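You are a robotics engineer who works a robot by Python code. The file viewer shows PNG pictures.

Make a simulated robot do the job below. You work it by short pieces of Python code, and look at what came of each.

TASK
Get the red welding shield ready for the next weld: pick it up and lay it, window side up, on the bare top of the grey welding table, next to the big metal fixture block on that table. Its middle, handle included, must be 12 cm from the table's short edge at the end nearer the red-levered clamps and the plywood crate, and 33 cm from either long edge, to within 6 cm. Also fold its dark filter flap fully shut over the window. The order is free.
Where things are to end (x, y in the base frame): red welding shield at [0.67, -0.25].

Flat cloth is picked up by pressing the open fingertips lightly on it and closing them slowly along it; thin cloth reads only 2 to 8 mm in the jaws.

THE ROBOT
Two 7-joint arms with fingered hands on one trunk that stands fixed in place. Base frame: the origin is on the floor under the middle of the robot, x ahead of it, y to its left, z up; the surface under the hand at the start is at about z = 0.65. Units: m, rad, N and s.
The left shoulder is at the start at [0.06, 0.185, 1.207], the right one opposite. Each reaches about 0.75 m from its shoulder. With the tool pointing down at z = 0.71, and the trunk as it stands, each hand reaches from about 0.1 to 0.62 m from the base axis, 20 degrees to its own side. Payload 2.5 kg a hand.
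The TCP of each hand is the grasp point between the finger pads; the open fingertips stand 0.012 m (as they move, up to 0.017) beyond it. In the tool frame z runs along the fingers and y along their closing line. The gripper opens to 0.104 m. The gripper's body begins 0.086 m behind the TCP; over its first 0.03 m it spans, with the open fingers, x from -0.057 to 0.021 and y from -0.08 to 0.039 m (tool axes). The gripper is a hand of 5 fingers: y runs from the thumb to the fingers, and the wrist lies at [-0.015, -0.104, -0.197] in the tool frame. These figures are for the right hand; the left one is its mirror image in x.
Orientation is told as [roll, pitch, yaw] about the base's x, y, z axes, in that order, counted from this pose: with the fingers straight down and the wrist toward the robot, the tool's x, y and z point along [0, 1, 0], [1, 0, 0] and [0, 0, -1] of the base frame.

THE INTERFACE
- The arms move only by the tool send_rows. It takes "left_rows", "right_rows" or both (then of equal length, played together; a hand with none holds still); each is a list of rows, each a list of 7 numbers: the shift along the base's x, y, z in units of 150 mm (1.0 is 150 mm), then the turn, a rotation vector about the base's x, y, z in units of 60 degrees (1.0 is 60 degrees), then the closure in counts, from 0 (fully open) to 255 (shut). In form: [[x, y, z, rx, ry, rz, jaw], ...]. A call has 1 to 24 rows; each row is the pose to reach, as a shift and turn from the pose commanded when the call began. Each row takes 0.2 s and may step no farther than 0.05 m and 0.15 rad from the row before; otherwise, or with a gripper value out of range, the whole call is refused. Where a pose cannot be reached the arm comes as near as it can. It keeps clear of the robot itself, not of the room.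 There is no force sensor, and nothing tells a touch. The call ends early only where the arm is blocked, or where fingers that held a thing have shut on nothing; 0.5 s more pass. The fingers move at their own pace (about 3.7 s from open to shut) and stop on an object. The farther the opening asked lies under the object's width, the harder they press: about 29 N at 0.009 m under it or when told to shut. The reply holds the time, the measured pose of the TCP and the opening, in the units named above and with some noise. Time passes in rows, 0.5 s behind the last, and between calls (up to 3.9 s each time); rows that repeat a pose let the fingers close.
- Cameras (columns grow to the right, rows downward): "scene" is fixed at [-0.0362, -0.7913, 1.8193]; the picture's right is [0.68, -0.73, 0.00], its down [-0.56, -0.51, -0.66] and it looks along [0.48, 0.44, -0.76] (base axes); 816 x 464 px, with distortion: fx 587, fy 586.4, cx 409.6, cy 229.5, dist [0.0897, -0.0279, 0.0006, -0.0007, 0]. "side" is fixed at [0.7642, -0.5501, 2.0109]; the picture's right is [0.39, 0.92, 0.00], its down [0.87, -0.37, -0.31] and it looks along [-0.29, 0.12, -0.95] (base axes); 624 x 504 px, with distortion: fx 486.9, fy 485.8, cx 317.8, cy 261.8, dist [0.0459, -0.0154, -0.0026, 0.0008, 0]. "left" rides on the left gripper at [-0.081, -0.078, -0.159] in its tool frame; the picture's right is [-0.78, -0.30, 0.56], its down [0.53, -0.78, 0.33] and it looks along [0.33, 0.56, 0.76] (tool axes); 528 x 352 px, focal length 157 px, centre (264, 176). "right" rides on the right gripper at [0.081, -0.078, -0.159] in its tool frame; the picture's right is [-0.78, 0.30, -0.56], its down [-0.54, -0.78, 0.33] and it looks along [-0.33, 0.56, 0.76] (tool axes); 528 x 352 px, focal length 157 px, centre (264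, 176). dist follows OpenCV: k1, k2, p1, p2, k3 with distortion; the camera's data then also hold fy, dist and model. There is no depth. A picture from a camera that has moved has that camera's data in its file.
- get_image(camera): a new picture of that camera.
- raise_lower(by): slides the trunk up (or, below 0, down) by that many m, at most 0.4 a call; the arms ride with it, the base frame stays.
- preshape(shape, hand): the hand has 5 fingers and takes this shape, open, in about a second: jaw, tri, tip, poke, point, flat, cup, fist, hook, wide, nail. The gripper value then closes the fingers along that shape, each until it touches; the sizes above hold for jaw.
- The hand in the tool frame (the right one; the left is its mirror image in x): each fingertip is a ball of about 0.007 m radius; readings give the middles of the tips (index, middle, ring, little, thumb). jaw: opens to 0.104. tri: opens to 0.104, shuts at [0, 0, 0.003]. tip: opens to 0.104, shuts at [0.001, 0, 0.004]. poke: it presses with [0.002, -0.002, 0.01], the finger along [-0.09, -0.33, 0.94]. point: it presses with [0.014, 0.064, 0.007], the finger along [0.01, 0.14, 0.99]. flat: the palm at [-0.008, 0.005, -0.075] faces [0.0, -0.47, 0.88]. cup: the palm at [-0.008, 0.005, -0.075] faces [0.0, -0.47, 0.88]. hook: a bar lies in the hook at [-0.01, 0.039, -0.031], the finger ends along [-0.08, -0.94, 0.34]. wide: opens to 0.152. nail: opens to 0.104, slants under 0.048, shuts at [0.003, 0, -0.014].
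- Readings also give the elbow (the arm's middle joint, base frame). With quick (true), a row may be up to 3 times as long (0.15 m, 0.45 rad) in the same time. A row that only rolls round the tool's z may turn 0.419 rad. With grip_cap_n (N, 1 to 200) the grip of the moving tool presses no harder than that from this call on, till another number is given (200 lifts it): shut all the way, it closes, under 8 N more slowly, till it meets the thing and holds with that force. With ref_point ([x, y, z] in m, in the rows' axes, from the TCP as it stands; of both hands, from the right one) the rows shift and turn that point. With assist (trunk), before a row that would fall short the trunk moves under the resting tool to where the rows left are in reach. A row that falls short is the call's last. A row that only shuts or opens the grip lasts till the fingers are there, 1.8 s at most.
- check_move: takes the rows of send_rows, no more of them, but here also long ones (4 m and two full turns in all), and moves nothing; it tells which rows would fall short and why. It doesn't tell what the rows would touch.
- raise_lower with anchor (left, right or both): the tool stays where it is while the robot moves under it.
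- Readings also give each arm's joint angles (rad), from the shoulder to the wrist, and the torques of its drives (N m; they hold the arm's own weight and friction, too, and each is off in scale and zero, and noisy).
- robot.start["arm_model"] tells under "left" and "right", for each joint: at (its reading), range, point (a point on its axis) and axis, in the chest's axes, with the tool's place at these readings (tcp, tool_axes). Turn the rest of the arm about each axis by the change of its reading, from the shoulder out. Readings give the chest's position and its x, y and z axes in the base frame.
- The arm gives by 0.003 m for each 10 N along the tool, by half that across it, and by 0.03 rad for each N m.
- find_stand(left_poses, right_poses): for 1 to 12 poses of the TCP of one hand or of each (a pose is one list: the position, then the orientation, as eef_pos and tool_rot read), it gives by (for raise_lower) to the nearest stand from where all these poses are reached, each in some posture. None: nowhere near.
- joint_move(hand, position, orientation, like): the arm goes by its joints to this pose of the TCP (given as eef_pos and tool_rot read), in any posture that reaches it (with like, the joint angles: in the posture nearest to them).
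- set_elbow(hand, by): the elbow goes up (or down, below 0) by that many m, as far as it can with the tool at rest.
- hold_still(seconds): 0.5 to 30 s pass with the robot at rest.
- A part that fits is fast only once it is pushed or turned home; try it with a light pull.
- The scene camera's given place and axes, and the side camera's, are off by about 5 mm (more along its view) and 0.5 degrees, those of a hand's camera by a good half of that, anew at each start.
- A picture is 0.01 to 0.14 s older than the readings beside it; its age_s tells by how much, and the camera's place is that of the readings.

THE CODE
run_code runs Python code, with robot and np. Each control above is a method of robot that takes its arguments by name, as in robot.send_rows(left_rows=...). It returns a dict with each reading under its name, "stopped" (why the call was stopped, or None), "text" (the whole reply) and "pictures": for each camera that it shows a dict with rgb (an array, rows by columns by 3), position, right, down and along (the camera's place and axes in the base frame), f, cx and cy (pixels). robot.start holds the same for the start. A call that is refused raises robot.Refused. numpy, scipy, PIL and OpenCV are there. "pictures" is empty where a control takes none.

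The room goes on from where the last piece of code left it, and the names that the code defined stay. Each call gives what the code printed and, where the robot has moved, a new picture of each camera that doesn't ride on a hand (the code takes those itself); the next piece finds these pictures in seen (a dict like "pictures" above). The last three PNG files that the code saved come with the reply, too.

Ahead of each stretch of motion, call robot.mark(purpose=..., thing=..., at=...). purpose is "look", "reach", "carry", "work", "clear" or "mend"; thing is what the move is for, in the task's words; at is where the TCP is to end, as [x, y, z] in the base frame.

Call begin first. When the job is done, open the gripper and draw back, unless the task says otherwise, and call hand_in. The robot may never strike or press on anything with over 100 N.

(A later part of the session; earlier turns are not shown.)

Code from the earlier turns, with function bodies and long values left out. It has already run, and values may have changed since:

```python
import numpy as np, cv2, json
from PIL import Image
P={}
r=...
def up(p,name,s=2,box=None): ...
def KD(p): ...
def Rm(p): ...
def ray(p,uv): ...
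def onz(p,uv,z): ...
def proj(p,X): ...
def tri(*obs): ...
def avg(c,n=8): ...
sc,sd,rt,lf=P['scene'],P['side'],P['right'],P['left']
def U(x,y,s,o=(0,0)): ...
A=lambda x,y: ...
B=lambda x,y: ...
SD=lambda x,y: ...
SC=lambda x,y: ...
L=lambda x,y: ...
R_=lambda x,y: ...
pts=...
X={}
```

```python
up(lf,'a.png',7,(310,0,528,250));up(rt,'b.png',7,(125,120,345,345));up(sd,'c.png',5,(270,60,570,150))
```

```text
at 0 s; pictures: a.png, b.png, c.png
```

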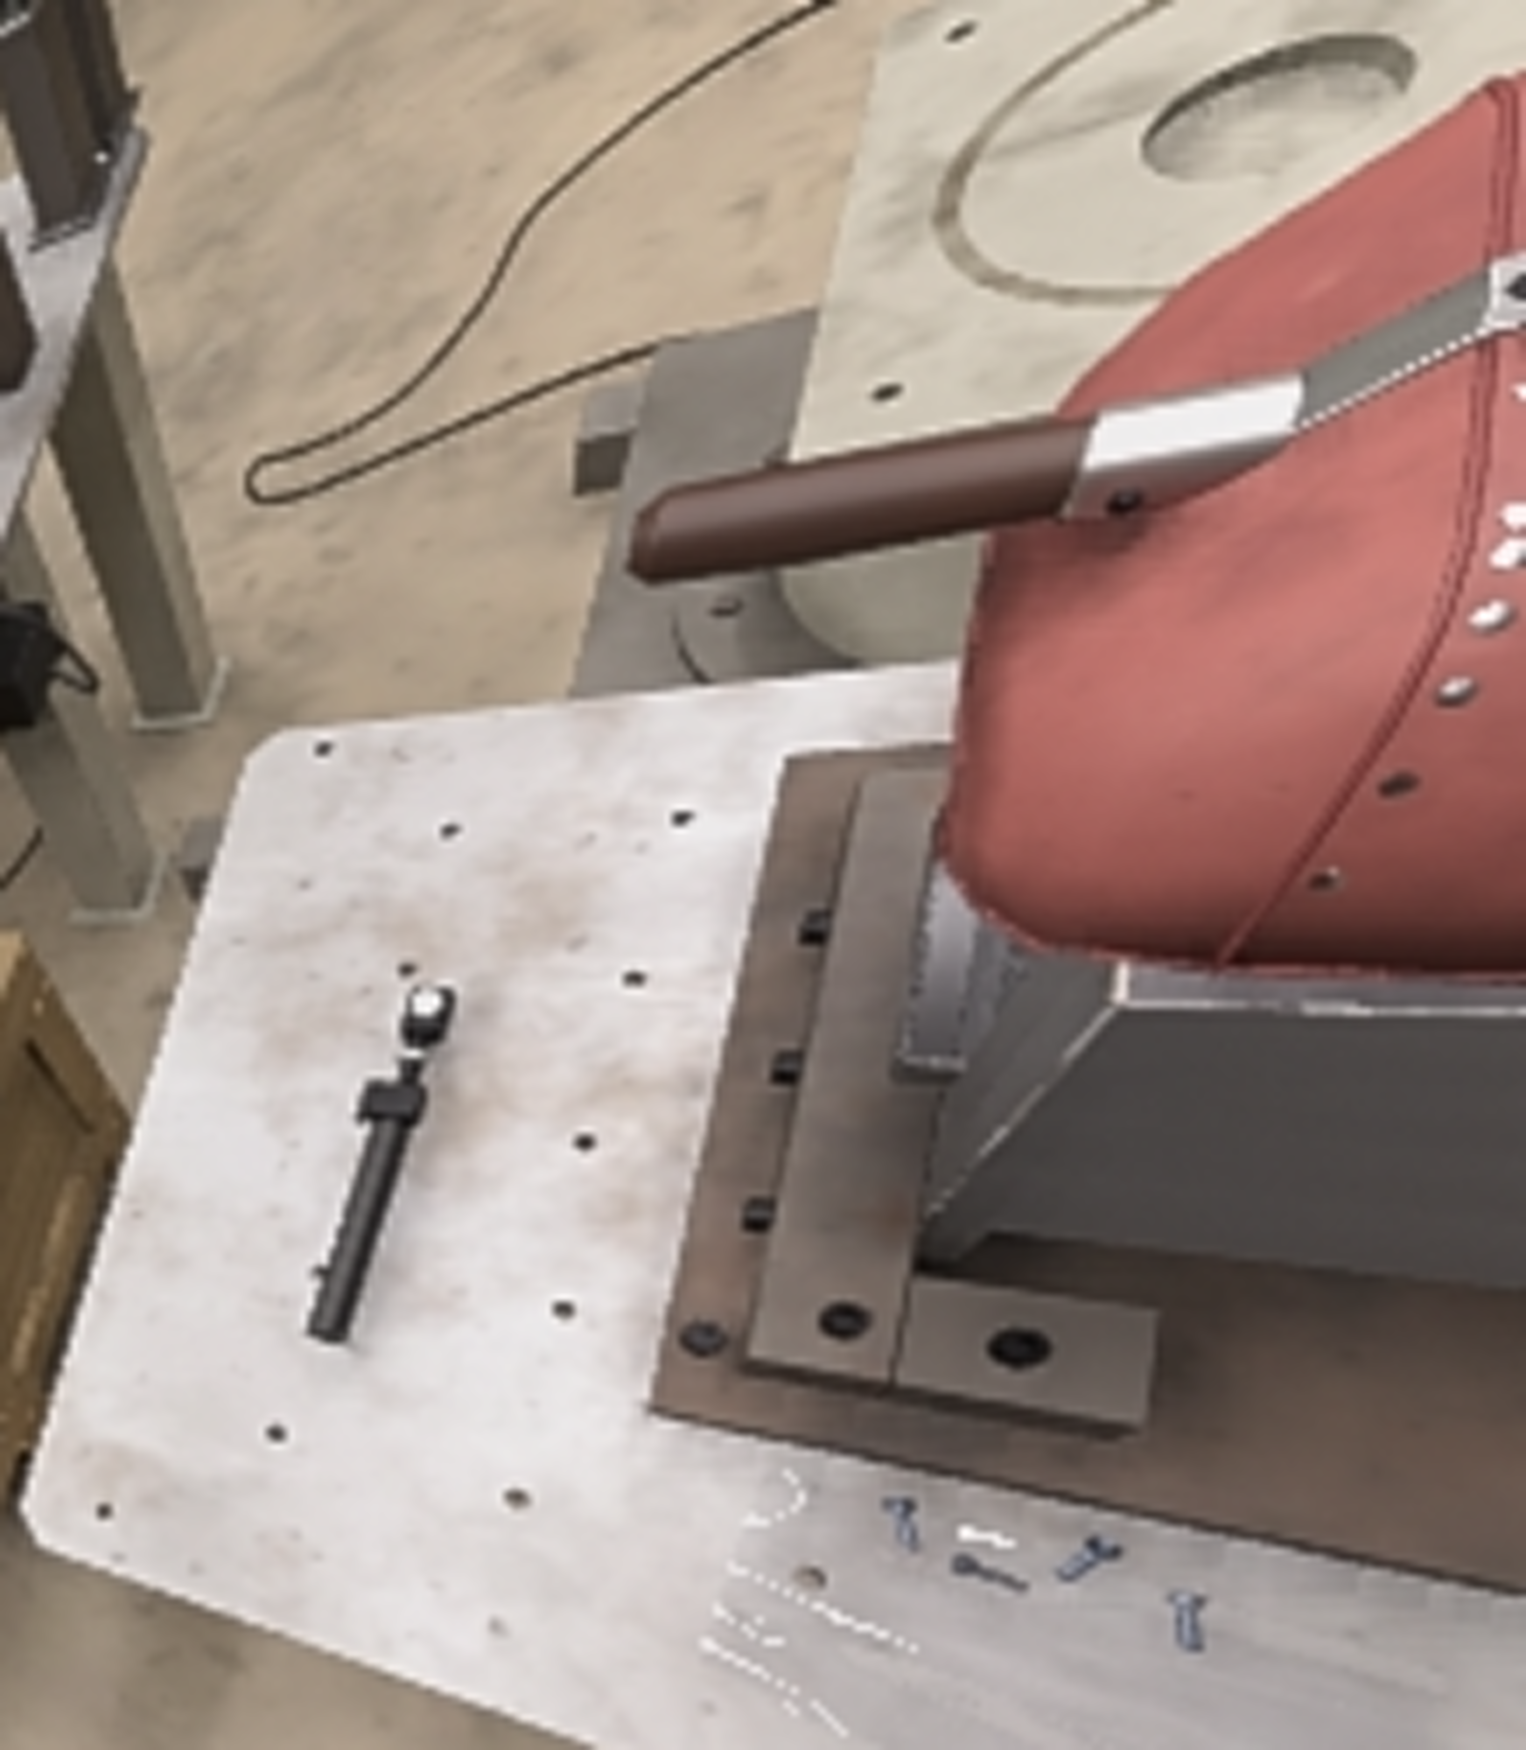

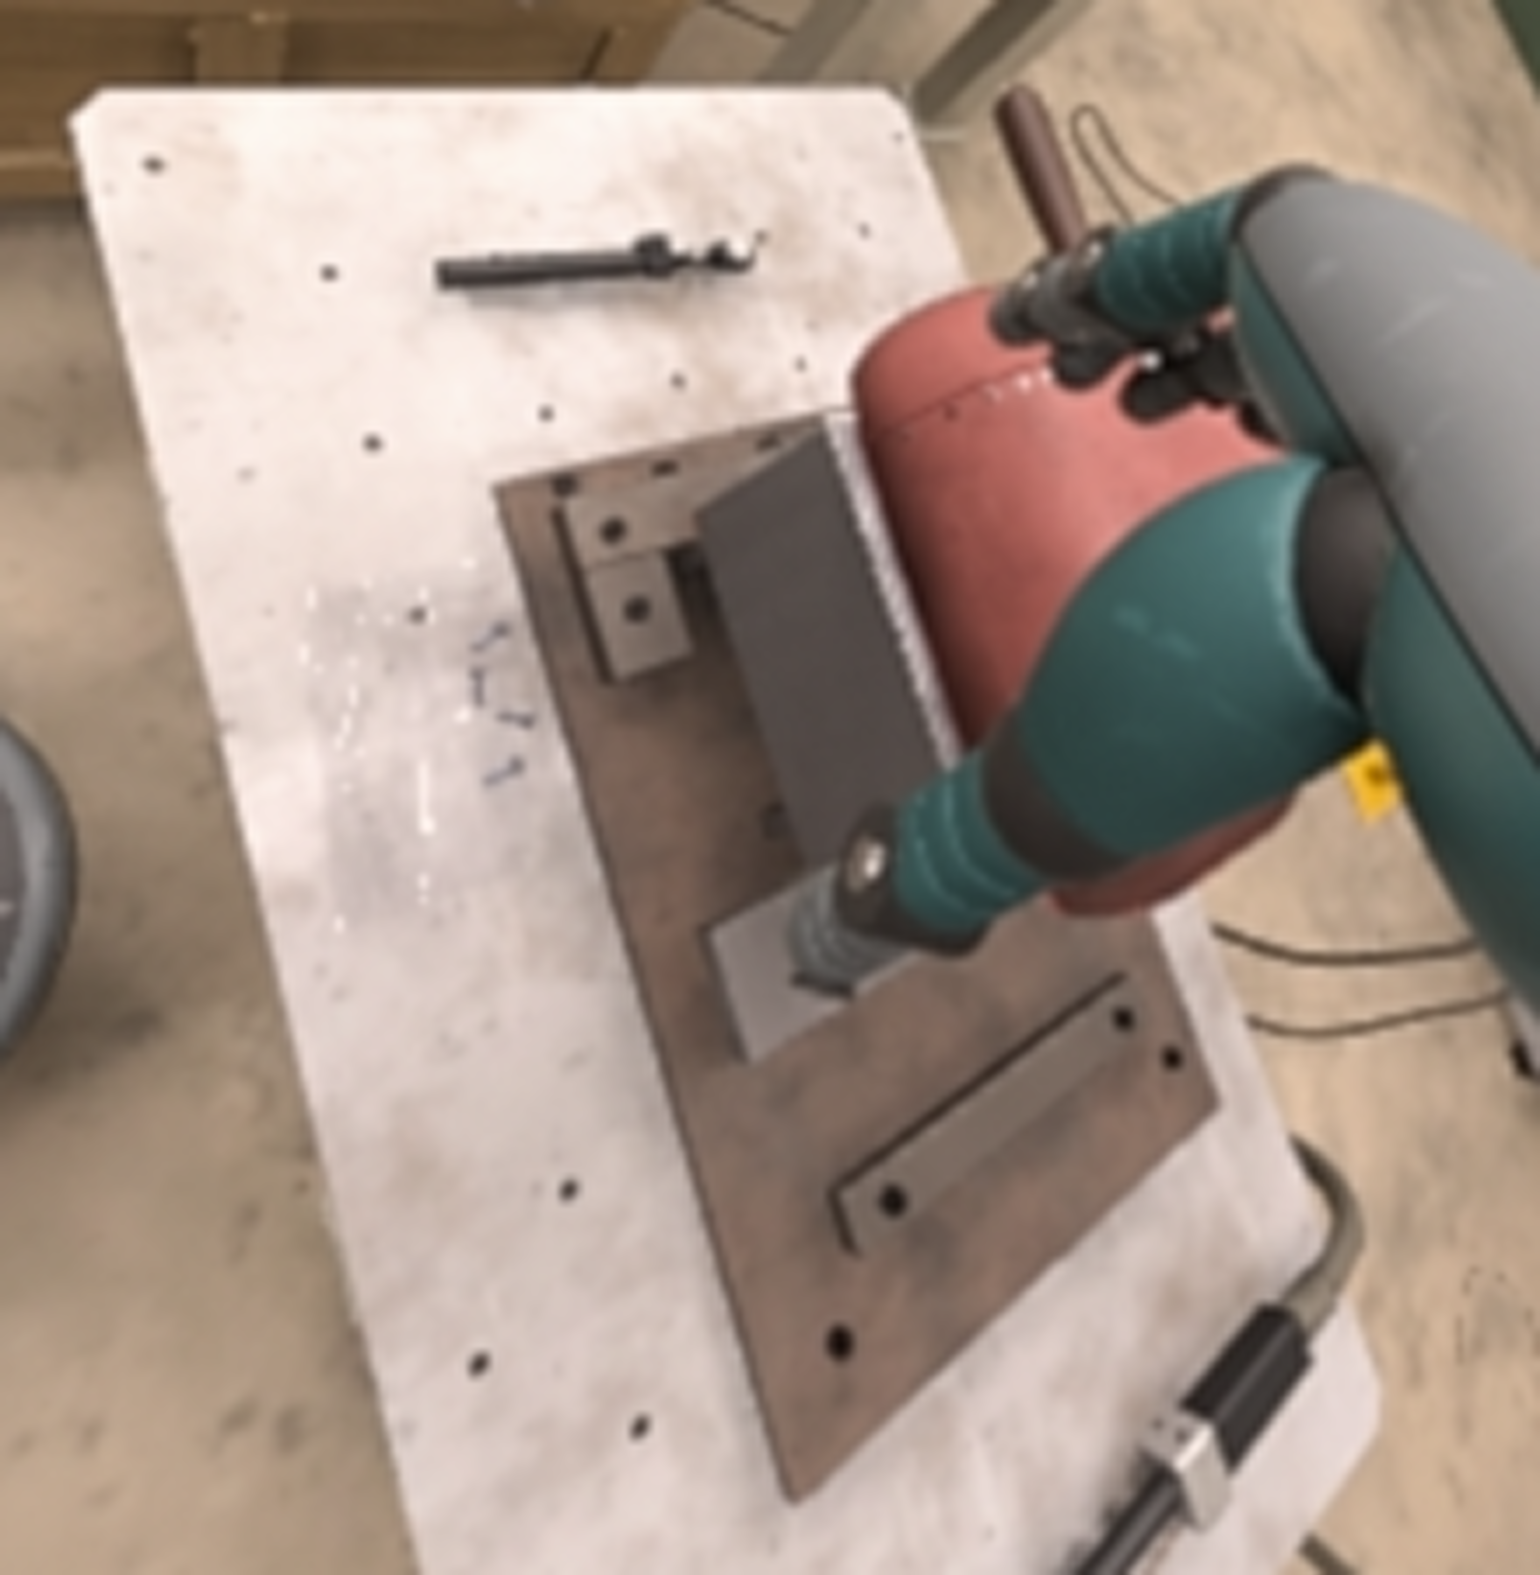

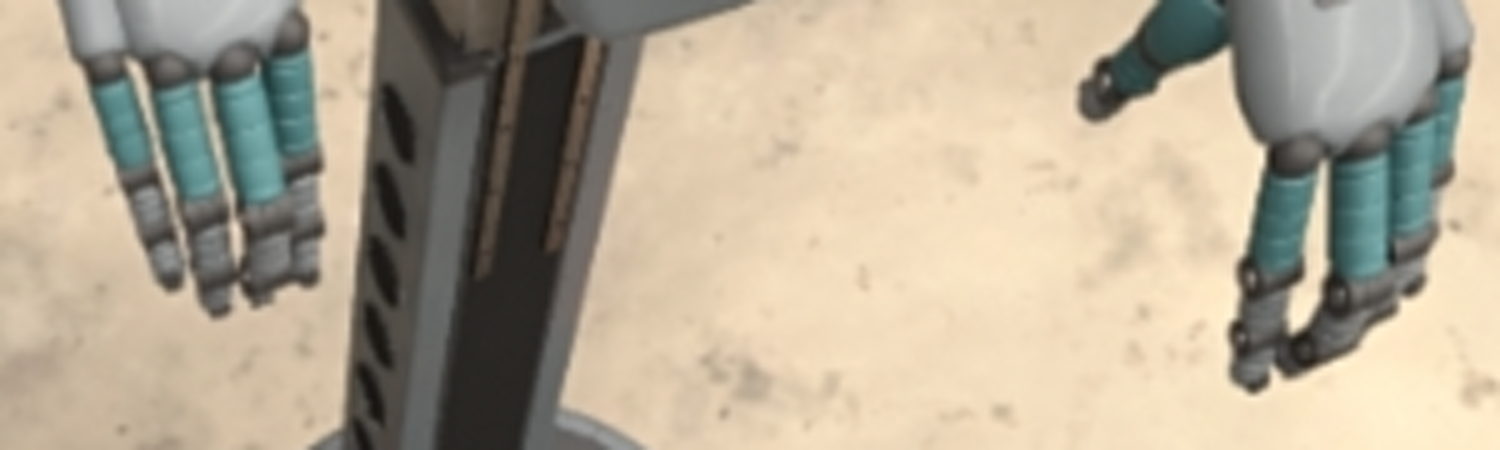

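```python
from scipy.optimize import least_squares
from scipy.spatial.transform import Rotation as Rot
L7=lambda x,y:(lf,U(x,y,7,(310,0)));R7=lambda x,y:(rt,U(x,y,7,(125,120)))
def refine(ob,r=3):
    p,uv=ob;g=p['rgb'].astype(float).mean(2);u,v=int(round(uv[0])),int(round(uv[1]))
    w=g[v-r:v+r+1,u-r:u+r+1];bg=np.percentile(w,75);d=np.clip(bg-w,0,None);d=np.clip(d-0.25*d.max(),0,None)
    yy,xx=np.mgrid[v-r:v+r+1,u-r:u+r+1];return (p,((xx*d).sum()/d.sum(),(yy*d).sum()/d.sum()))
holes={
'h1':[SD(1137,649),SC(654,513),L7(104,1510),R7(153,163)],
'h2':[SD(1045,684),SC(717,566),L7(276,1433),R7(329,272)],
'h3':[SD(945,646),SC(714,653),L7(516,1497),R7(372,442)],
'h4':[SD(911,732),SC(813,651),L7(563,1309),R7(546,413)],
'h5':[SD(970,1161),SC(1126,494),L7(323,748)],
'h6':[SD(909,1050),L7(449,830),R7(864,230)],'h7':[SD(803,1007),L7(682,818)],'h8':[SD(845,909),L7(634,978),R7(800,364)],
'h9':[L7(584,1141),R7(678,380)],
'h10':[SD(566,448),R7(479,1362)],'h11':[SD(583,507),R7(568,1189)],'h12':[SD(483,471),R7(640,1426)],
}
holes={k:[refine(o) for o in v] for k,v in holes.items()}
oth={k:pts[k] for k in ['s1','s2','r1','r2','r3','r4','r5','w1','w2','f1','f2','f3','f4','b2']}
oth.update({'b1':[A(997,320),B(280,527),L7(1120,1002),R7(826,418)],
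'pl1':[A(1180,420),B(75,800),L7(650,1408),R7(496,484)],'pl2':[A(858,1240),L7(785,757)],
'bolt':[B(194,858),L7(845,1319),R7(612,528)],'bolt2':[B(200,982),L7(1020,1347),R7(637,608)],
'bolt3':[SD(416,537),R7(839,1343)],'bolt4':[SD(436,583),R7(893,1199)],'bolt5':[SD(345,756),R7(1123,1017)],'bolt6':[SD(282,782),R7(1171,1058)],
'bolt7':[A(1121,484),L7(703,1337),R7(564,485)],
'estop':[SD(985,536),SC(481,831),L(922,714),R_(234,553)],
'wr_head':[A(1306,983),L7(426,1002)],
'green':[SC(1107,66),L(616,236),R_(599,91)],
})
for k,v in {**holes,**oth}.items(): print(k,*tri(*v))
R0=np.array([[0,1,0],[1,0,0],[0,0,-1.]]).T
def toolR(rpy): return Rot.from_euler('xyz',rpy).as_matrix()@R0
def tips(r,h): return np.array(r[h+'_eef_pos'])+np.array(r[h+'_fingertips'])@toolR(r[h+'_tool_rot']).T
for h in ['left','right']:
    print(h,(proj(sd,tips(robot.start,h))-[270,60]+.5)*5,(proj(sc,tips(robot.start,h))+.5)*2)
def draw(p,name,s,box,pts=[],lines=[]):
    im=p['rgb'][box[1]:box[3],box[0]:box[2]]
    im=cv2.resize(np.ascontiguousarray(im).astype(np.uint8),None,fx=s,fy=s,interpolation=cv2.INTER_CUBIC)
    f=lambda X:((proj(p,np.array(X,float))-box[:2]+.5)*s-.5)
    if len(pts):
        for q in f(pts): cv2.circle(im,(int(round(q[0])),int(round(q[1]))),3,(0,255,0),-1)
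    for l in lines: cv2.polylines(im,[np.round(f(l)).astype(np.int32)],False,(0,255,255),1,cv2.LINE_AA)
    Image.fromarray(im).save(name)
T=np.vstack([tips(robot.start,h) for h in ['left','right']])
draw(sd,'c.png',5,(270,60,570,150),T);draw(sc,'b.png',6,(190,0,370,260),T)
```

```text
h1 [0.5096 0.0049 0.6418] [0.0078, 0.0081, 0.008, 0.0086]
h2 [ 0.5067 -0.1142  0.6394] [0.0085, 0.0075, 0.0075, 0.0094]
h3 [ 0.4177 -0.2013  0.6378] [0.0087, 0.0068, 0.0062, 0.0095]
h4 [ 0.4981 -0.2838  0.6391] [0.0089, 0.007, 0.0063, 0.0095]
h5 [ 0.939  -0.4224  0.6423] [0.0073, 0.0055, 0.0107]
h6 [ 0.8131 -0.4293  0.6498] [0.0099, 0.0064, 0.0053]
h7 [ 0.7283 -0.5191  0.6399] [0.0074, 0.0074]
h8 [ 0.6515 -0.433   0.6487] [0.0089, 0.0066, 0.0044]
h9 [ 0.5806 -0.3477  0.6476] [0.0034, 0.0034]
h10 [-0.0008 -0.5265  0.6506] [0.0061, 0.0061]
h11 [ 0.0824 -0.5346  0.6522] [0.0064, 0.0064]
h12 [-0.0099 -0.6316  0.6499] [0.0063, 0.0063]
s1 [ 0.5049 -0.5091  1.0672] [0.002, 0.002]
s2 [ 0.5134 -0.5007  1.0673] [0.0021, 0.0021]
r1 [ 0.4027 -0.5174  1.0631] [0.0018, 0.0018]
r2 [ 0.4497 -0.5643  1.064 ] [0.0024, 0.0024]
r3 [ 0.4969 -0.6112  1.0641] [0.0024, 0.0024]
r4 [ 0.3402 -0.5796  1.0618] [0.0024, 0.0024]
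r5 [ 0.4347 -0.674   1.0638] [0.0028, 0.0028]
w1 [ 0.4006 -0.5294  1.0666] [0.0023, 0.0023]
w2 [ 0.4856 -0.6143  1.0678] [0.0026, 0.0026]
f1 [ 0.3352 -0.5949  1.1377] [0.0017, 0.0017]
f2 [ 0.4205 -0.6789  1.1375] [0.0023, 0.0023]
f3 [ 0.3432 -0.5872  1.1395] [0.0017, 0.0017]
f4 [ 0.4286 -0.6717  1.1385] [0.0024, 0.0024]
b2 [ 0.453  -0.7457  0.9607] [0.0034, 0.0034]
b1 [ 0.44   -0.3877  0.954 ] [0.0064, 0.0051, 0.0039, 0.0064]
pl1 [ 0.4298 -0.2798  0.6533] [0.0082, 0.0065, 0.0062, 0.0079]
pl2 [ 0.7189 -0.5678  0.6556] [0.0071, 0.0071]
bolt [ 0.4312 -0.3573  0.6877] [0.0032, 0.0036, 0.0065]
bolt2 [ 0.391  -0.3981  0.6862] [0.0031, 0.0037, 0.0065]
bolt3 [ 0.0537 -0.7312  0.6718] [0.0061, 0.0061]
bolt4 [ 0.1325 -0.7234  0.6993] [0.0067, 0.0067]
bolt5 [ 0.2886 -0.8776  0.6998] [0.0065, 0.0065]
bolt6 [ 0.2808 -0.9562  0.6739] [0.0067, 0.0067]
bolt7 [ 0.4492 -0.3171  0.6717] [0.0089, 0.0057, 0.0049]
estop [0.1619 0.0492 0.1994] [0.0105, 0.0069, 0.0071, 0.0114]
wr_head [ 0.6955 -0.3379  0.6694] [0.0074, 0.0074]
green [1.5901 0.0671 0.7706] [0.0069, 0.0051, 0.0091]
left [[1259.6362  366.8501]
 [1302.2706  352.496 ]
 [1353.2826  329.9659]
 [1411.5502  273.9028]
 [1110.629    98.111 ]] [[562.8337  97.6598]
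 [550.573   90.5683]
 [537.2569  77.6236]
 [518.1064  51.6863]
 [440.5103 152.9693]]
right [[308.016  259.7557]
 [264.4485 280.9199]
 [221.0185 291.607 ]
 [178.5736 267.0145]
 [164.4208   9.2806]] [[641.9134 359.7551]
 [660.5124 373.3147]
 [678.1136 380.7882]
 [688.8565 371.4925]
 [503.5778 461.9963]]
at 0 s; pictures: c.png, b.png
```

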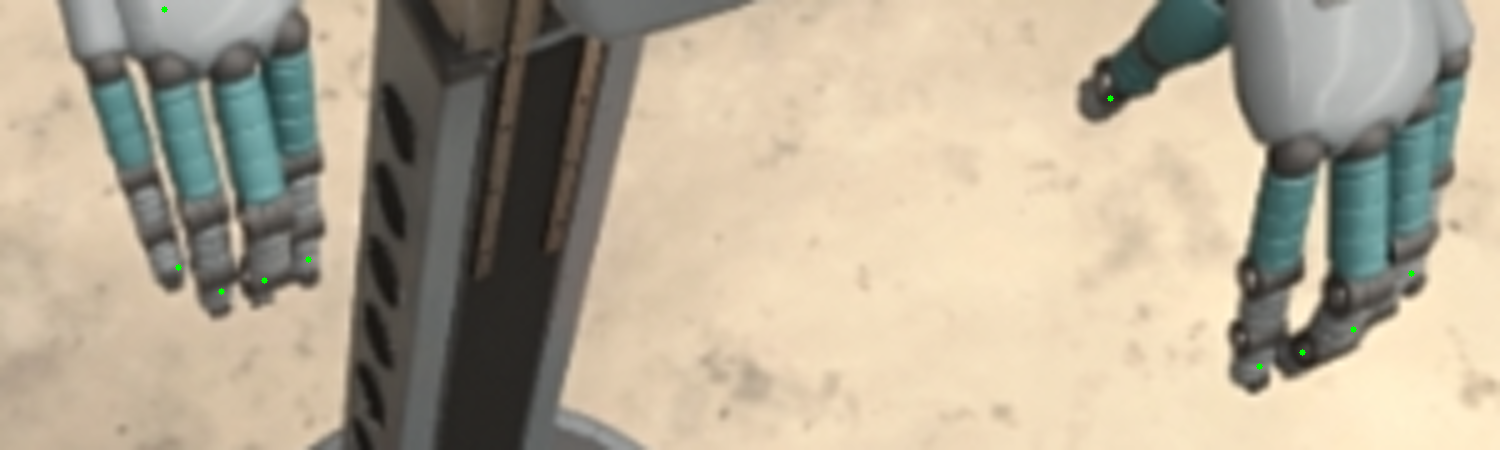

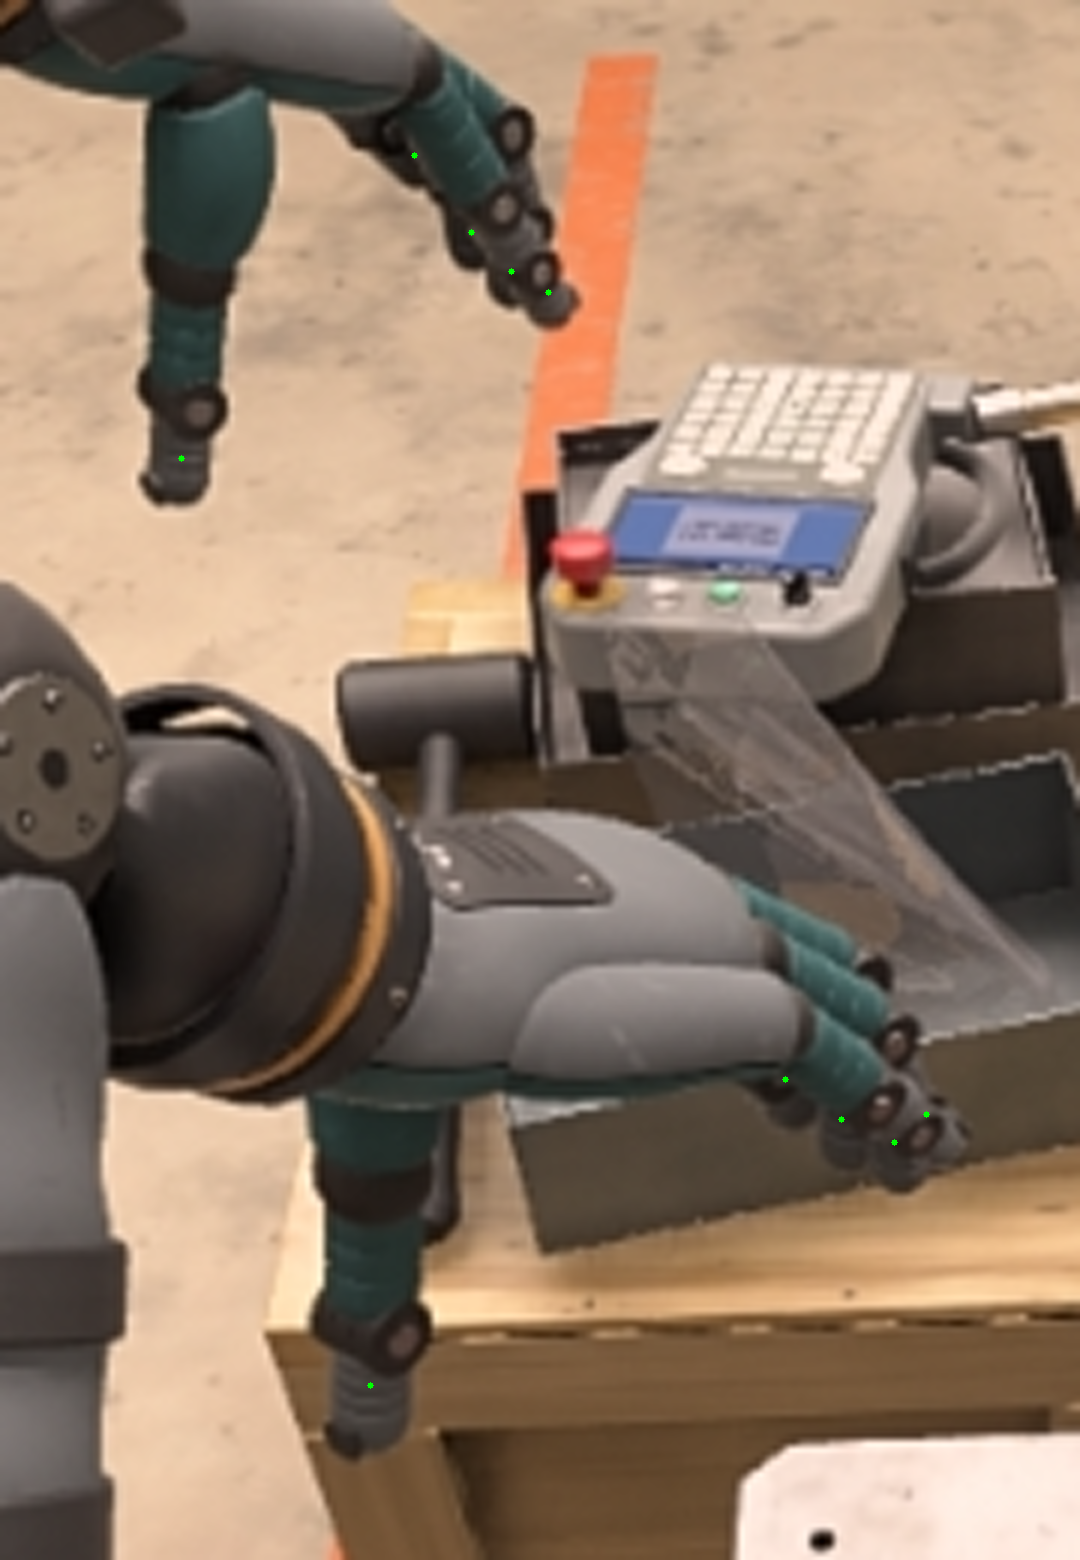

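```python
TL=tips(robot.start,'left');TR=tips(robot.start,'right')
S6=lambda x,y:(sc,U(x,y,6,(190,0)));D5=lambda x,y:(sd,U(x,y,5,(270,60)))
known=[(TL[4],S6(179,477)),(TL[0],S6(550,305)),(TR[4],S6(371,1412)),(TR[0],S6(788,1100)),(TR[1],S6(847,1140)),(TR[2],S6(900,1163)),(TR[3],S6(935,1138)),
(TL[4],D5(1098,103)),(TL[0],D5(1251,372)),(TL[3],D5(1408,278)),(TR[3],D5(169,272)),(TR[2],D5(215,298)),(TR[0],D5(302,268))]
cams=[sc,sd,lf,rt];names=['scene','side','left','right']
def corr(p,c):
    q=dict(p);R=Rm(p);u,_,vt=np.linalg.svd(R);R=u@vt
    q['position']=np.array(p['position'])+R.T@c[:3];R2=Rot.from_rotvec(c[3:]).as_matrix()@R
    q['right'],q['down'],q['along']=R2;return q
allp={**holes,**oth};keys=list(allp)
ci=lambda p:[i for i,c in enumerate(cams) if c is p][0]
def res(x):
    C=x[:24].reshape(4,6);zt=x[24];Xs=x[25:].reshape(-1,3);q=[corr(c,C[i]) for i,c in enumerate(cams)];r=[]
    for i in range(4):
        s=1 if i<2 else .6
        r+=list(C[i,:3]/(np.array([.004,.004,.007])*s))+list(C[i,3:]/(.007*s))
    for k,Xk in zip(keys,Xs):
        for p,uv in allp[k]: r+=list((proj(q[ci(p)],Xk)[0]-uv)/(.25 if k in holes else .45))
        if k in holes: r.append((Xk[2]-zt)/.001)
    for Xk,(p,uv) in known: r+=list((proj(q[ci(p)],Xk)[0]-uv)/1.0)
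    return np.array(r)
x0=np.r_[np.zeros(24),.645,np.ravel([tri(*allp[k])[0] for k in keys])]
s=least_squares(res,x0,loss='soft_l1');CC=dict(zip(names,s.x[:24].reshape(4,6)));print(CC,s.x[24],np.sqrt(np.mean(res(s.x)**2)))
eu=np.array([1,1,0])/2**.5;ev=np.array([1,-1,0])/2**.5;ez=np.array([0,0,1.]);Muv=np.array([eu,ev,ez])
uvz=lambda X:np.array(X)@Muv.T
xyz=lambda *a:np.array(a if len(a)>1 else a[0],float)@Muv
X=dict(zip(keys,s.x[25:].reshape(-1,3)))
for k in keys: print(k,X[k],uvz(X[k]))
sc0,sd0,lf0,rt0=cams
sc,sd,lf,rt=[corr(c,CC[n]) for c,n in zip(cams,names)]
print('goal',uvz([.67,-.25,0]))
zt=s.x[24]
for q in [(1176,632),(1186,657),(1020,1184),(995,1195),(275,303)]: print('corner',uvz(onz(*SD(*q),zt+.002)))
```

```text
{'scene': array([-0.0014, -0.0014,  0.0099, -0.0045,  0.0019, -0.0044]), 'side': array([ 0.0003, -0.0022, -0.0008,  0.0012, -0.0029,  0.0014]), 'left': array([ 0.0045, -0.0008, -0.0024, -0.0022, -0.006 ,  0.0012]), 'right': array([ 0.0006,  0.0042, -0.0023,  0.0046, -0.0006,  0.0025])} 0.6504620342843858 0.4660043182468945
h1 [0.5064 0.0012 0.6506] [0.3589 0.3573 0.6506]
h2 [ 0.5029 -0.1174  0.6502] [0.2726 0.4386 0.6502]
h3 [ 0.4145 -0.2036  0.6505] [0.1491 0.4371 0.6505]
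h4 [ 0.4938 -0.2851  0.6507] [0.1476 0.5508 0.6507]
h5 [ 0.9328 -0.4206  0.6506] [0.3621 0.957  0.6506]
h6 [ 0.8098 -0.4333  0.6503] [0.2662 0.879  0.6503]
h7 [ 0.7251 -0.5201  0.6503] [0.1449 0.8805 0.6503]
h8 [ 0.648  -0.4362  0.6504] [0.1498 0.7666 0.6504]
h9 [ 0.574  -0.3544  0.6504] [0.1553 0.6565 0.6504]
h10 [-0.0045 -0.5266  0.6504] [-0.3755  0.3692  0.6504]
h11 [ 0.0783 -0.5351  0.6505] [-0.323   0.4337  0.6505]
h12 [-0.0134 -0.6316  0.6506] [-0.456   0.4371  0.6506]
s1 [ 0.5054 -0.5041  1.07  ] [0.0009 0.7138 1.07  ]
s2 [ 0.5139 -0.4958  1.0701] [0.0128 0.714  1.0701]
r1 [ 0.4037 -0.5124  1.0666] [-0.0768  0.6478  1.0666]
r2 [ 0.4505 -0.559   1.067 ] [-0.0768  0.7138  1.067 ]
r3 [ 0.4974 -0.6056  1.0664] [-0.0765  0.7799  1.0664]
r4 [ 0.3417 -0.5743  1.0656] [-0.1645  0.6477  1.0656]
r5 [ 0.4354 -0.668   1.0662] [-0.1644  0.7802  1.0662]
w1 [ 0.4016 -0.5245  1.0701] [-0.0869  0.6548  1.0701]
w2 [ 0.4861 -0.6087  1.0702] [-0.0867  0.7742  1.0702]
f1 [ 0.3363 -0.5896  1.1409] [-0.1791  0.6548  1.1409]
f2 [ 0.421  -0.6731  1.1396] [-0.1782  0.7737  1.1396]
f3 [ 0.3443 -0.582   1.1427] [-0.1681  0.655   1.1427]
f4 [ 0.4291 -0.666   1.1405] [-0.1675  0.7744  1.1405]
b2 [ 0.454  -0.7388  0.9632] [-0.2014  0.8435  0.9632]
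b1 [ 0.4365 -0.3876  0.9618] [0.0346 0.5827 0.9618]
pl1 [ 0.4265 -0.2811  0.6663] [0.1028 0.5003 0.6663]
pl2 [ 0.7157 -0.5683  0.6655] [0.1042 0.908  0.6655]
bolt [ 0.4214 -0.3584  0.7136] [0.0446 0.5514 0.7136]
bolt2 [ 0.3824 -0.3978  0.7119] [-0.0109  0.5516  0.7119]
bolt3 [ 0.0504 -0.731   0.6728] [-0.4812  0.5525  0.6728]
bolt4 [ 0.129  -0.7236  0.6998] [-0.4205  0.6029  0.6998]
bolt5 [ 0.285  -0.8783  0.6993] [-0.4195  0.8226  0.6993]
bolt6 [ 0.2772 -0.9568  0.6736] [-0.4806  0.8725  0.6736]
bolt7 [ 0.446  -0.3205  0.673 ] [0.0887 0.5419 0.673 ]
estop [0.1631 0.0412 0.2279] [0.1444 0.0862 0.2279]
wr_head [ 0.6928 -0.3404  0.6779] [0.2492 0.7306 0.6779]
green [1.5642 0.0569 0.7831] [1.1463 1.0658 0.7831]
goal [0.297  0.6505 0.    ]
corner [0.3948 0.3206 0.6525]
corner [0.4144 0.3462 0.6525]
corner [0.4157 0.9584 0.6525]
corner [0.3953 0.9778 0.6525]
corner [-0.8043  0.3243  0.6525]
at 0 s; pictures: none, as the robot has not moved
```

```python
for z in [.962,.975]:
  print('z',z)
  for q in [(360,1125),(447,1277),(530,1282),(670,1302),(950,1288),(1050,1263),(1120,1252)]: print('sc',q,uvz(onz(*B(*q),z)))
  for q in [(385,108),(240,185),(185,265),(88,450),(66,545),(75,610),(145,690),(690,918),(790,937),(880,885),(960,740),(1035,550),(1047,470),(1030,400),(920,312)]: print('sd',q,uvz(onz(*A(*q),z)))
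  for q in [(985,540),(950,760),(940,860),(1030,948),(1220,968),(1520,985)]: print('lf',q,uvz(onz(*L7(*q),z)))
for k,v in {'hend':[A(1240,724),L7(633,540)],'hfer':[A(968,625),L7(1082,462)],'screw':[A(953,572),L7(1125,502),B(610,313)],'screw2':[A(922,655),B(707,310)],
'wr_end':[A(1481,543),B(77,518),L7(326,1337),R7(438,275)],'wr_box':[A(1365,860),L7(392,1100),R7(655,250)],'wr_tip':[A(1288,1025),L7(433,986)],
'corner':[A(75,610),B(1120,1252)],'corner2':[A(240,185),B(447,1277)],'tab1':[A(233,200),B(779,775)],'tab2':[A(184,294),B(916,770)],
'hingeL':[A(245,497),B(1012,850)],}.items():
    x,e=tri(*v);print(k,uvz(x),e)
for q in [(1458,535),(1505,550),(1265,1010),(1312,1030),(1340,965),(1408,855),(1322,865),(1485,645)]: print('wr',uvz(onz(*A(*q),.668)))
for q in [(978,594),(955,655),(1228,678),(1200,757)]: print('h',uvz(onz(*A(*q),1.035)))
```

```text
z 0.962
sc (360, 1125) [-0.1884  0.5942  0.962 ]
sc (447, 1277) [-0.2355  0.6158  0.962 ]
sc (530, 1282) [-0.2379  0.6399  0.962 ]
sc (670, 1302) [-0.2452  0.6797  0.962 ]
sc (950, 1288) [-0.2438  0.7612  0.962 ]
sc (1050, 1263) [-0.2374  0.7917  0.962 ]
sc (1120, 1252) [-0.2348  0.8127  0.962 ]
sd (385, 108) [-0.2175  0.5901  0.962 ]
sd (240, 185) [-0.2552  0.6402  0.962 ]
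sd (185, 265) [-0.2601  0.6776  0.962 ]
sd (88, 450) [-0.2605  0.7573  0.962 ]
sd (66, 545) [-0.2512  0.7931  0.962 ]
sd (75, 610) [-0.2368  0.8139  0.962 ]
sd (145, 690) [-0.1996  0.8312  0.962 ]
sd (690, 918) [0.0171 0.8331 0.962 ]
sd (790, 937) [0.0527 0.826  0.962 ]
sd (880, 885) [0.0754 0.797  0.962 ]
sd (960, 740) [0.0824 0.7376 0.962 ]
sd (1035, 550) [0.0817 0.6609 0.962 ]
sd (1047, 470) [0.0745 0.6305 0.962 ]
sd (1030, 400) [0.0586 0.6072 0.962 ]
sd (920, 312) [0.0069 0.5901 0.962 ]
lf (985, 540) [0.0804 0.7647 0.962 ]
lf (950, 760) [0.079  0.6732 0.962 ]
lf (940, 860) [0.0771 0.6339 0.962 ]
lf (1030, 948) [0.0542 0.6009 0.962 ]
lf (1220, 968) [0.0169 0.5947 0.962 ]
lf (1520, 985) [-0.0324  0.5908  0.962 ]
z 0.975
sc (360, 1125) [-0.1944  0.5932  0.975 ]
sc (447, 1277) [-0.2407  0.6146  0.975 ]
sc (530, 1282) [-0.2431  0.6382  0.975 ]
sc (670, 1302) [-0.2502  0.6774  0.975 ]
sc (950, 1288) [-0.2489  0.7577  0.975 ]
sc (1050, 1263) [-0.2426  0.7878  0.975 ]
sc (1120, 1252) [-0.24    0.8085  0.975 ]
sd (385, 108) [-0.2129  0.5943  0.975 ]
sd (240, 185) [-0.2502  0.6437  0.975 ]
sd (185, 265) [-0.255   0.6807  0.975 ]
sd (88, 450) [-0.2554  0.7594  0.975 ]
sd (66, 545) [-0.2462  0.7948  0.975 ]
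sd (75, 610) [-0.232   0.8153  0.975 ]
sd (145, 690) [-0.1953  0.8324  0.975 ]
sd (690, 918) [0.0187 0.8342 0.975 ]
sd (790, 937) [0.0539 0.8272 0.975 ]
sd (880, 885) [0.0763 0.7986 0.975 ]
sd (960, 740) [0.0833 0.7399 0.975 ]
sd (1035, 550) [0.0825 0.6642 0.975 ]
sd (1047, 470) [0.0755 0.6341 0.975 ]
sd (1030, 400) [0.0597 0.6112 0.975 ]
sd (920, 312) [0.0087 0.5943 0.975 ]
lf (985, 540) [0.0822 0.7523 0.975 ]
lf (950, 760) [0.0809 0.6633 0.975 ]
lf (940, 860) [0.079  0.6251 0.975 ]
lf (1030, 948) [0.0567 0.593  0.975 ]
lf (1220, 968) [0.0204 0.5869 0.975 ]
lf (1520, 985) [-0.0274  0.5832  0.975 ]
hend [0.174  0.7116 1.0412] [0.0011, 0.0011]
hfer [0.075  0.7138 1.0397] [0.0002, 0.0002]
screw [0.0644 0.6978 1.0384] [0.001, 0.0008, 0.0005]
screw2 [0.0643 0.7299 1.0391] [0.0008, 0.0008]
wr_end [0.2578 0.503  0.6645] [0.0003, 0.0009, 0.0001, 0.0007]
wr_box [0.2572 0.6652 0.6672] [0.0016, 0.0017, 0.003]
wr_tip [0.2492 0.7494 0.6654] [0.0005, 0.0005]
corner [-0.2358  0.8132  0.9634] [0.001, 0.001]
corner2 [-0.2459  0.6285  0.9707] [0.0152, 0.0152]
tab1 [-0.1832  0.6965  1.1477] [0.0, 0.0]
tab2 [-0.1833  0.7312  1.1485] [0.0005, 0.0005]
hingeL [-0.1633  0.7731  1.0722] [0.0032, 0.0032]
wr [0.2458 0.5043 0.668 ]
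wr [0.2688 0.503  0.668 ]
wr [0.2367 0.7474 0.668 ]
wr [0.2593 0.7478 0.668 ]
wr [0.2613 0.7158 0.668 ]
wr [0.2736 0.6571 0.668 ]
wr [0.2386 0.6762 0.668 ]
wr [0.2748 0.5503 0.668 ]
h [0.074  0.7014 1.035 ]
h [0.0747 0.7242 1.035 ]
h [0.1638 0.6969 1.035 ]
h [0.1644 0.7259 1.035 ]
at 0 s; pictures: none, as the robot has not moved
```

```python
def onpl(ob,n,c):
    o,d=ray(*ob);return o+d*(c-o@n)/(d@n)
for q in [(142,430),(172,443),(243,497),(258,492),(262,512),(447,590)]: print(q,uvz(onpl(A(*q),ev,.774)))
for q in [(612,780),(608,740),(588,868),(577,845),(548,636)]: print(q,uvz(onpl(B(*q),ev,.655)),uvz(onz(*B(*q),1.072)))
for q in [(408,212),(262,510),(378,268),(296,432)]: print(q,uvz(onz(*A(*q),1.072)))
def state(n=6):
    rs=[robot.get_image(camera='right') for i in range(n)]
    o={k:np.mean([r[k] for r in rs],0) for k in rs[0] if k.startswith('right_') and k!='right_shape' or k in('chest position','chest axes','left_eef_pos')}
    return o
st=state();print(st)
cmd={'p':st['right_eef_pos'].copy(),'R':toolR([0,0,0]),'g':0}
def mkrows(poses):
    return [list(map(float,np.r_[(p-cmd['p'])/.15,Rot.from_matrix(R@cmd['R'].T).as_rotvec()/(np.pi/3),g])) for p,R,g in poses]
def show(r):
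    print('stopped',r['stopped'],'t',r['clock']);print('uvz',uvz(r['right_eef_pos']),'cmd',uvz(cmd['p']))
    for k in r:
        if k.startswith('right_') or k=='chest position': print(k,r[k])
def send(poses,**kw):
    r=robot.send_rows(right_rows=mkrows(poses),**kw)
    cmd['p'],cmd['R'],cmd['g']=np.array(poses[-1][0]),poses[-1][1],poses[-1][2];show(r);return r
def check(poses):
    r=robot.check_move(right_rows=mkrows(poses));print(r['text'][:1500]);return r
Ry=lambda d:toolR([0,0,np.radians(d)])
r=check([(xyz(-.216,.655,1.128),Ry(-45),0),(xyz(-.1,.655,1.09),Ry(-45),0),(xyz(.136,.72,1.1),Ry(-45),0),(xyz(.136,.72,1.0),Ry(-45),0),(xyz(.136,.686,1.05),Ry(-45),0),(xyz(.27,.45,1.0),Ry(35),0),(xyz(.30,.44,.68),Ry(35),0)])
print(r.keys())
```

```text
(142, 430) [-0.1785  0.774   1.1395]
(172, 443) [-0.1687  0.774   1.1376]
(243, 497) [-0.1555  0.774   1.0927]
(258, 492) [-0.1453  0.774   1.1123]
(262, 512) [-0.152   0.774   1.0789]
(447, 590) [-0.0864  0.774   1.0709]
(612, 780) [-0.1774  0.655   1.1382] [-0.1381  0.667   1.072 ]
(608, 740) [-0.1673  0.655   1.1416] [-0.1248  0.6677  1.072 ]
(588, 868) [-0.1705  0.655   1.0801] [-0.166   0.6564  1.072 ]
(577, 845) [-0.1559  0.655   1.0672] [-0.1586  0.6542  1.072 ]
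(548, 636) [-0.0869  0.655   1.0699] [-0.0882  0.6547  1.072 ]
(408, 212) [-0.155   0.6576  1.072 ]
(262, 510) [-0.1546  0.7722  1.072 ]
(378, 268) [-0.1558  0.6801  1.072 ]
(296, 432) [-0.156   0.7435  1.072 ]
{}
Traceback (most recent call last):
  File "code8", line 12, in <module>
    cmd={'p':st['right_eef_pos'].copy(),'R':toolR([0,0,0]),'g':0}
             ~~^^^^^^^^^^^^^^^^^
KeyError: 'right_eef_pos'
at 0 s; pictures: none, as the robot has not moved
```

```python
cmd={'p':np.array(robot.start['right_eef_pos']),'R':toolR([0,0,0]),'g':0}
def mkrows(poses):
    return [list(map(float,np.r_[(p-cmd['p'])/.15,Rot.from_matrix(R@cmd['R'].T).as_rotvec()/(np.pi/3),g])) for p,R,g in poses]
def show(r):
    print('stopped',r['stopped'],'t',r['clock']);print('uvz',uvz(r['right_eef_pos']),'cmd',uvz(cmd['p']))
    for k in r:
        if k.startswith('right_') or k=='chest position': print(k,r[k])
def send(poses,**kw):
    r=robot.send_rows(right_rows=mkrows(poses),**kw)
    cmd['p'],cmd['R'],cmd['g']=np.array(poses[-1][0]),poses[-1][1],poses[-1][2];show(r);return r
def check(poses):
    r=robot.check_move(right_rows=mkrows(poses));print(r['text'][:1500]);return r
Ry=lambda d:toolR([0,0,np.radians(d)])
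r=check([(xyz(-.216,.655,1.128),Ry(-45),0),(xyz(-.1,.655,1.09),Ry(-45),0),(xyz(.136,.72,1.1),Ry(-45),0),(xyz(.136,.72,1.0),Ry(-45),0),(xyz(.136,.686,1.05),Ry(-45),0),(xyz(.27,.45,1.0),Ry(35),0),(xyz(.30,.44,.68),Ry(35),0)])
print(r.keys())
AM=robot.start['arm_model']['right']
def fk(q,cp=np.array(robot.start['chest position']),ca=np.array(robot.start['chest axes'])):
    R=np.eye(3);t=np.zeros(3);Ps=[];As=[]
    for i in range(7):
        a=np.array(AM['axis'][i]);a/=np.linalg.norm(a);p=np.array(AM['point'][i])
        Ps.append(R@p+t);As.append(R@a)
        Ri=Rot.from_rotvec(a*(q[i]-AM['at'][i])).as_matrix()
        t=t+R@(p-Ri@p);R=R@Ri
    C=np.array(ca).T
    return cp+C@(R@AM['tcp']+t),C@R@np.array(AM['tool_axes']).T,cp+np.array(Ps)@C.T,np.array(As)@C.T
print(fk(robot.start['right_joint angles']))
def ik(p,R,q0,**kw):
    rg=np.array(AM['range'])
    def f(q):
        a,b,_,_=fk(q,**kw);return np.r_[(a-p)*100,Rot.from_matrix(b@R.T).as_rotvec()*30,(q-q0)*.05]
    s=least_squares(f,np.clip(q0,rg[:,0]+.01,rg[:,1]-.01),bounds=(rg[:,0],rg[:,1]));return s.x,np.linalg.norm(s.fun[:6])/100
q=np.array(robot.start['right_joint angles'])
for p,R in [(xyz(-.216,.655,1.128),Ry(-45)),(xyz(.136,.72,1.0),Ry(-45)),(xyz(.136,.686,1.05),Ry(-45)),(xyz(.27,.45,1.0),Ry(35)),(xyz(.30,.44,.68),Ry(35))]:
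    q,e=ik(p,R,q);print(q,e,uvz(fk(q)[2][[3,5]]))
```

```text
every row is in reach
right fingertips at the last pose, as now bent (base frame): [[0.566, -0.058, 0.677], [0.577, -0.071, 0.676], [0.586, -0.085, 0.68], [0.593, -0.099, 0.699], [0.474, -0.13, 0.678]]
dict_keys(['stopped', 'text', 'every row is in reach', 'right fingertips at the last pose, as now bent (base frame)', 'pictures'])
(array([ 0.2356, -0.3263,  1.2782]), array([[ 0.0022,  1.    ,  0.0002],
       [ 1.    , -0.0022, -0.0004],
       [-0.0004,  0.0002, -1.    ]]), array([[ 0.0604, -0.124 ,  1.2067],
       [ 0.0604, -0.1842,  1.2067],
       [ 0.0369, -0.2597,  1.2243],
       [-0.0084, -0.4348,  1.2827],
       [ 0.0353, -0.4161,  1.352 ],
       [ 0.1311, -0.3409,  1.4755],
       [ 0.1642, -0.3411,  1.4316]]), array([[ 0.    , -1.    ,  0.    ],
       [-0.5979,  0.    , -0.8016],
       [-0.2901, -0.9322,  0.2164],
       [-0.8306,  0.3575,  0.4269],
       [ 0.5525,  0.4329,  0.7123],
       [ 0.3546, -0.8954,  0.2692],
       [ 0.602 , -0.0017, -0.7985]]))
[ 0.8199  1.9759 -0.7395  1.4413  1.5727 -1.1266  0.4277] 2.118675063916497e-06 [[-0.3082  0.3107  1.2817]
 [-0.2309  0.5506  1.3253]]
[-1.1519  2.5656  0.4211  0.9338  1.8376 -0.7545  1.108 ] 0.002297744707702316 [[-0.0322  0.4265  1.2839]
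 [ 0.1193  0.6136  1.1976]]
[-0.925   2.5578  0.3634  1.1646  1.791  -0.8332  1.2081] 1.10836345559354e-06 [[-0.0512  0.4114  1.3297]
 [ 0.1211  0.5815  1.2472]]
[-1.0212  2.4536  0.7448  1.7244  1.7525 -0.4623  0.3091] 2.7942390985048363e-06 [[-0.065   0.4232  1.3076]
 [ 0.1646  0.4466  1.1973]]
[-1.1519  2.5656  0.2737  1.8536  2.6818  0.2261 -0.6517] 0.20975090432110247 [[-0.0346  0.4275  1.2824]
 [ 0.0906  0.4323  1.0594]]
at 0 s; pictures: scene, side
```

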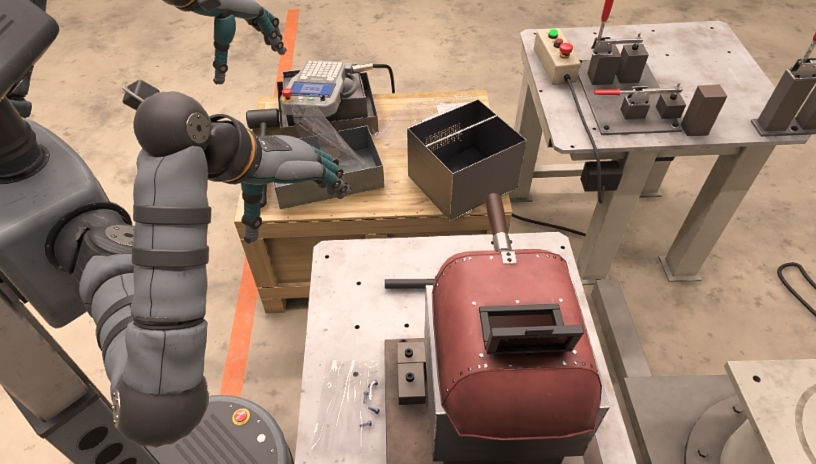

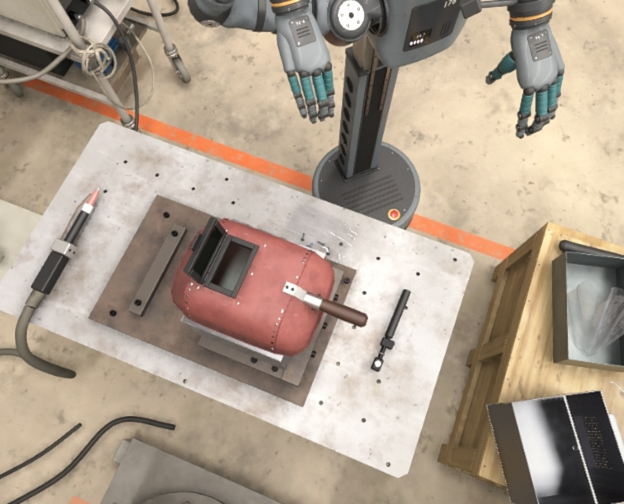

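```python
from scipy.spatial.transform import Slerp
from math import comb
def bez(cp,t):
    cp=np.array(cp);n=len(cp)-1;return sum(comb(n,i)*t**i*(1-t)**(n-i)*cp[i] for i in range(n+1))
def ease(t): t=np.clip(t,0,1);return t*t*(3-2*t)
def path(ctrl,R1,n,g=None,rspan=(0,1),p0=None,Rs=None):
    p0=cmd['p'] if p0 is None else p0;Rs=cmd['R'] if Rs is None else Rs;g=cmd['g'] if g is None else g
    ts=np.linspace(0,1,400);C=np.array([bez([p0]+list(ctrl),t) for t in ts]);s=np.r_[0,np.cumsum(np.linalg.norm(np.diff(C,axis=0),axis=1)+1e-12)];s/=s[-1]
    sl=Slerp([0,1],Rot.from_matrix([Rs,R1]));out=[]
    for i in range(1,n+1):
        e=ease(i/n);out.append((np.array([np.interp(e,s,C[:,k]) for k in range(3)]),sl(ease((i/n-rspan[0])/(rspan[1]-rspan[0]))).as_matrix(),g))
    return out
Rg=Ry(-45);idx=np.array([.006,.058,.003])
goal=xyz(-.208,.714,1.130)-Rg@idx
ps=path([xyz(-.22,.62,1.25),goal+[0,0,.08]],Rg,13,rspan=(0,.85))
for p,R,g in ps: print(uvz(p+R@idx))
robot.mark(purpose='reach',thing='dark filter flap of the red welding shield',at=list(map(float,goal)))
r=send(ps)
def cam(c,n=2): return corr(avg(c,n),CC[c])
def look():
    global sc,sd,rt,lf
    sc,sd,rt,lf=cam('scene'),cam('side'),cam('right'),cam('left')
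look();T=tips(r,'right')
draw(sd,'a.png',5,(140,160,400,380),T);draw(sc,'b.png',4,(340,180,660,464),T);draw(rt,'c.png',3,(60,40,460,330),T)
```

```text
[-0.0239  0.4437  1.2742]
[-0.034   0.4575  1.2726]
[-0.0495  0.4784  1.2702]
[-0.0693  0.5045  1.2669]
[-0.092   0.5341  1.2628]
[-0.1163  0.5654  1.2579]
[-0.1406  0.597   1.2522]
[-0.1634  0.6274  1.2456]
[-0.183   0.6554  1.2381]
[-0.1977  0.6796  1.2299]
[-0.206   0.6984  1.2213]
[-0.2082  0.7102  1.2135]
[-0.208  0.714  1.21 ]
stopped None t 3.1
uvz [-0.2123  0.6558  1.2137] cmd [-0.214  0.656  1.213]
right_eef_pos [0.3136, -0.6138, 1.2137]
right_tool_rot [0.004, 0.002, -0.787]
right_gripper_width 0.1037
right_shape jaw
right_fingertips [[0.0058, 0.0577, 0.0029], [-0.0112, 0.0585, 0.0046], [-0.028, 0.0591, 0.0005], [-0.0427, 0.0571, -0.0193], [-0.0003, -0.0591, 0.0024]]
right_joint angles [0.595, 1.894, -0.157, 1.251, 1.478, -1.473, 0.33]
right_joint torques [3.34, 10.73, 3.28, 0.16, -0.28, 0.84, 0.0]
right_elbow [0.0312, -0.4421, 1.2864]
chest position [0.0024, -0.0031, 1.206]
at 3 s; pictures: scene, side, a.png, b.png, c.png
```

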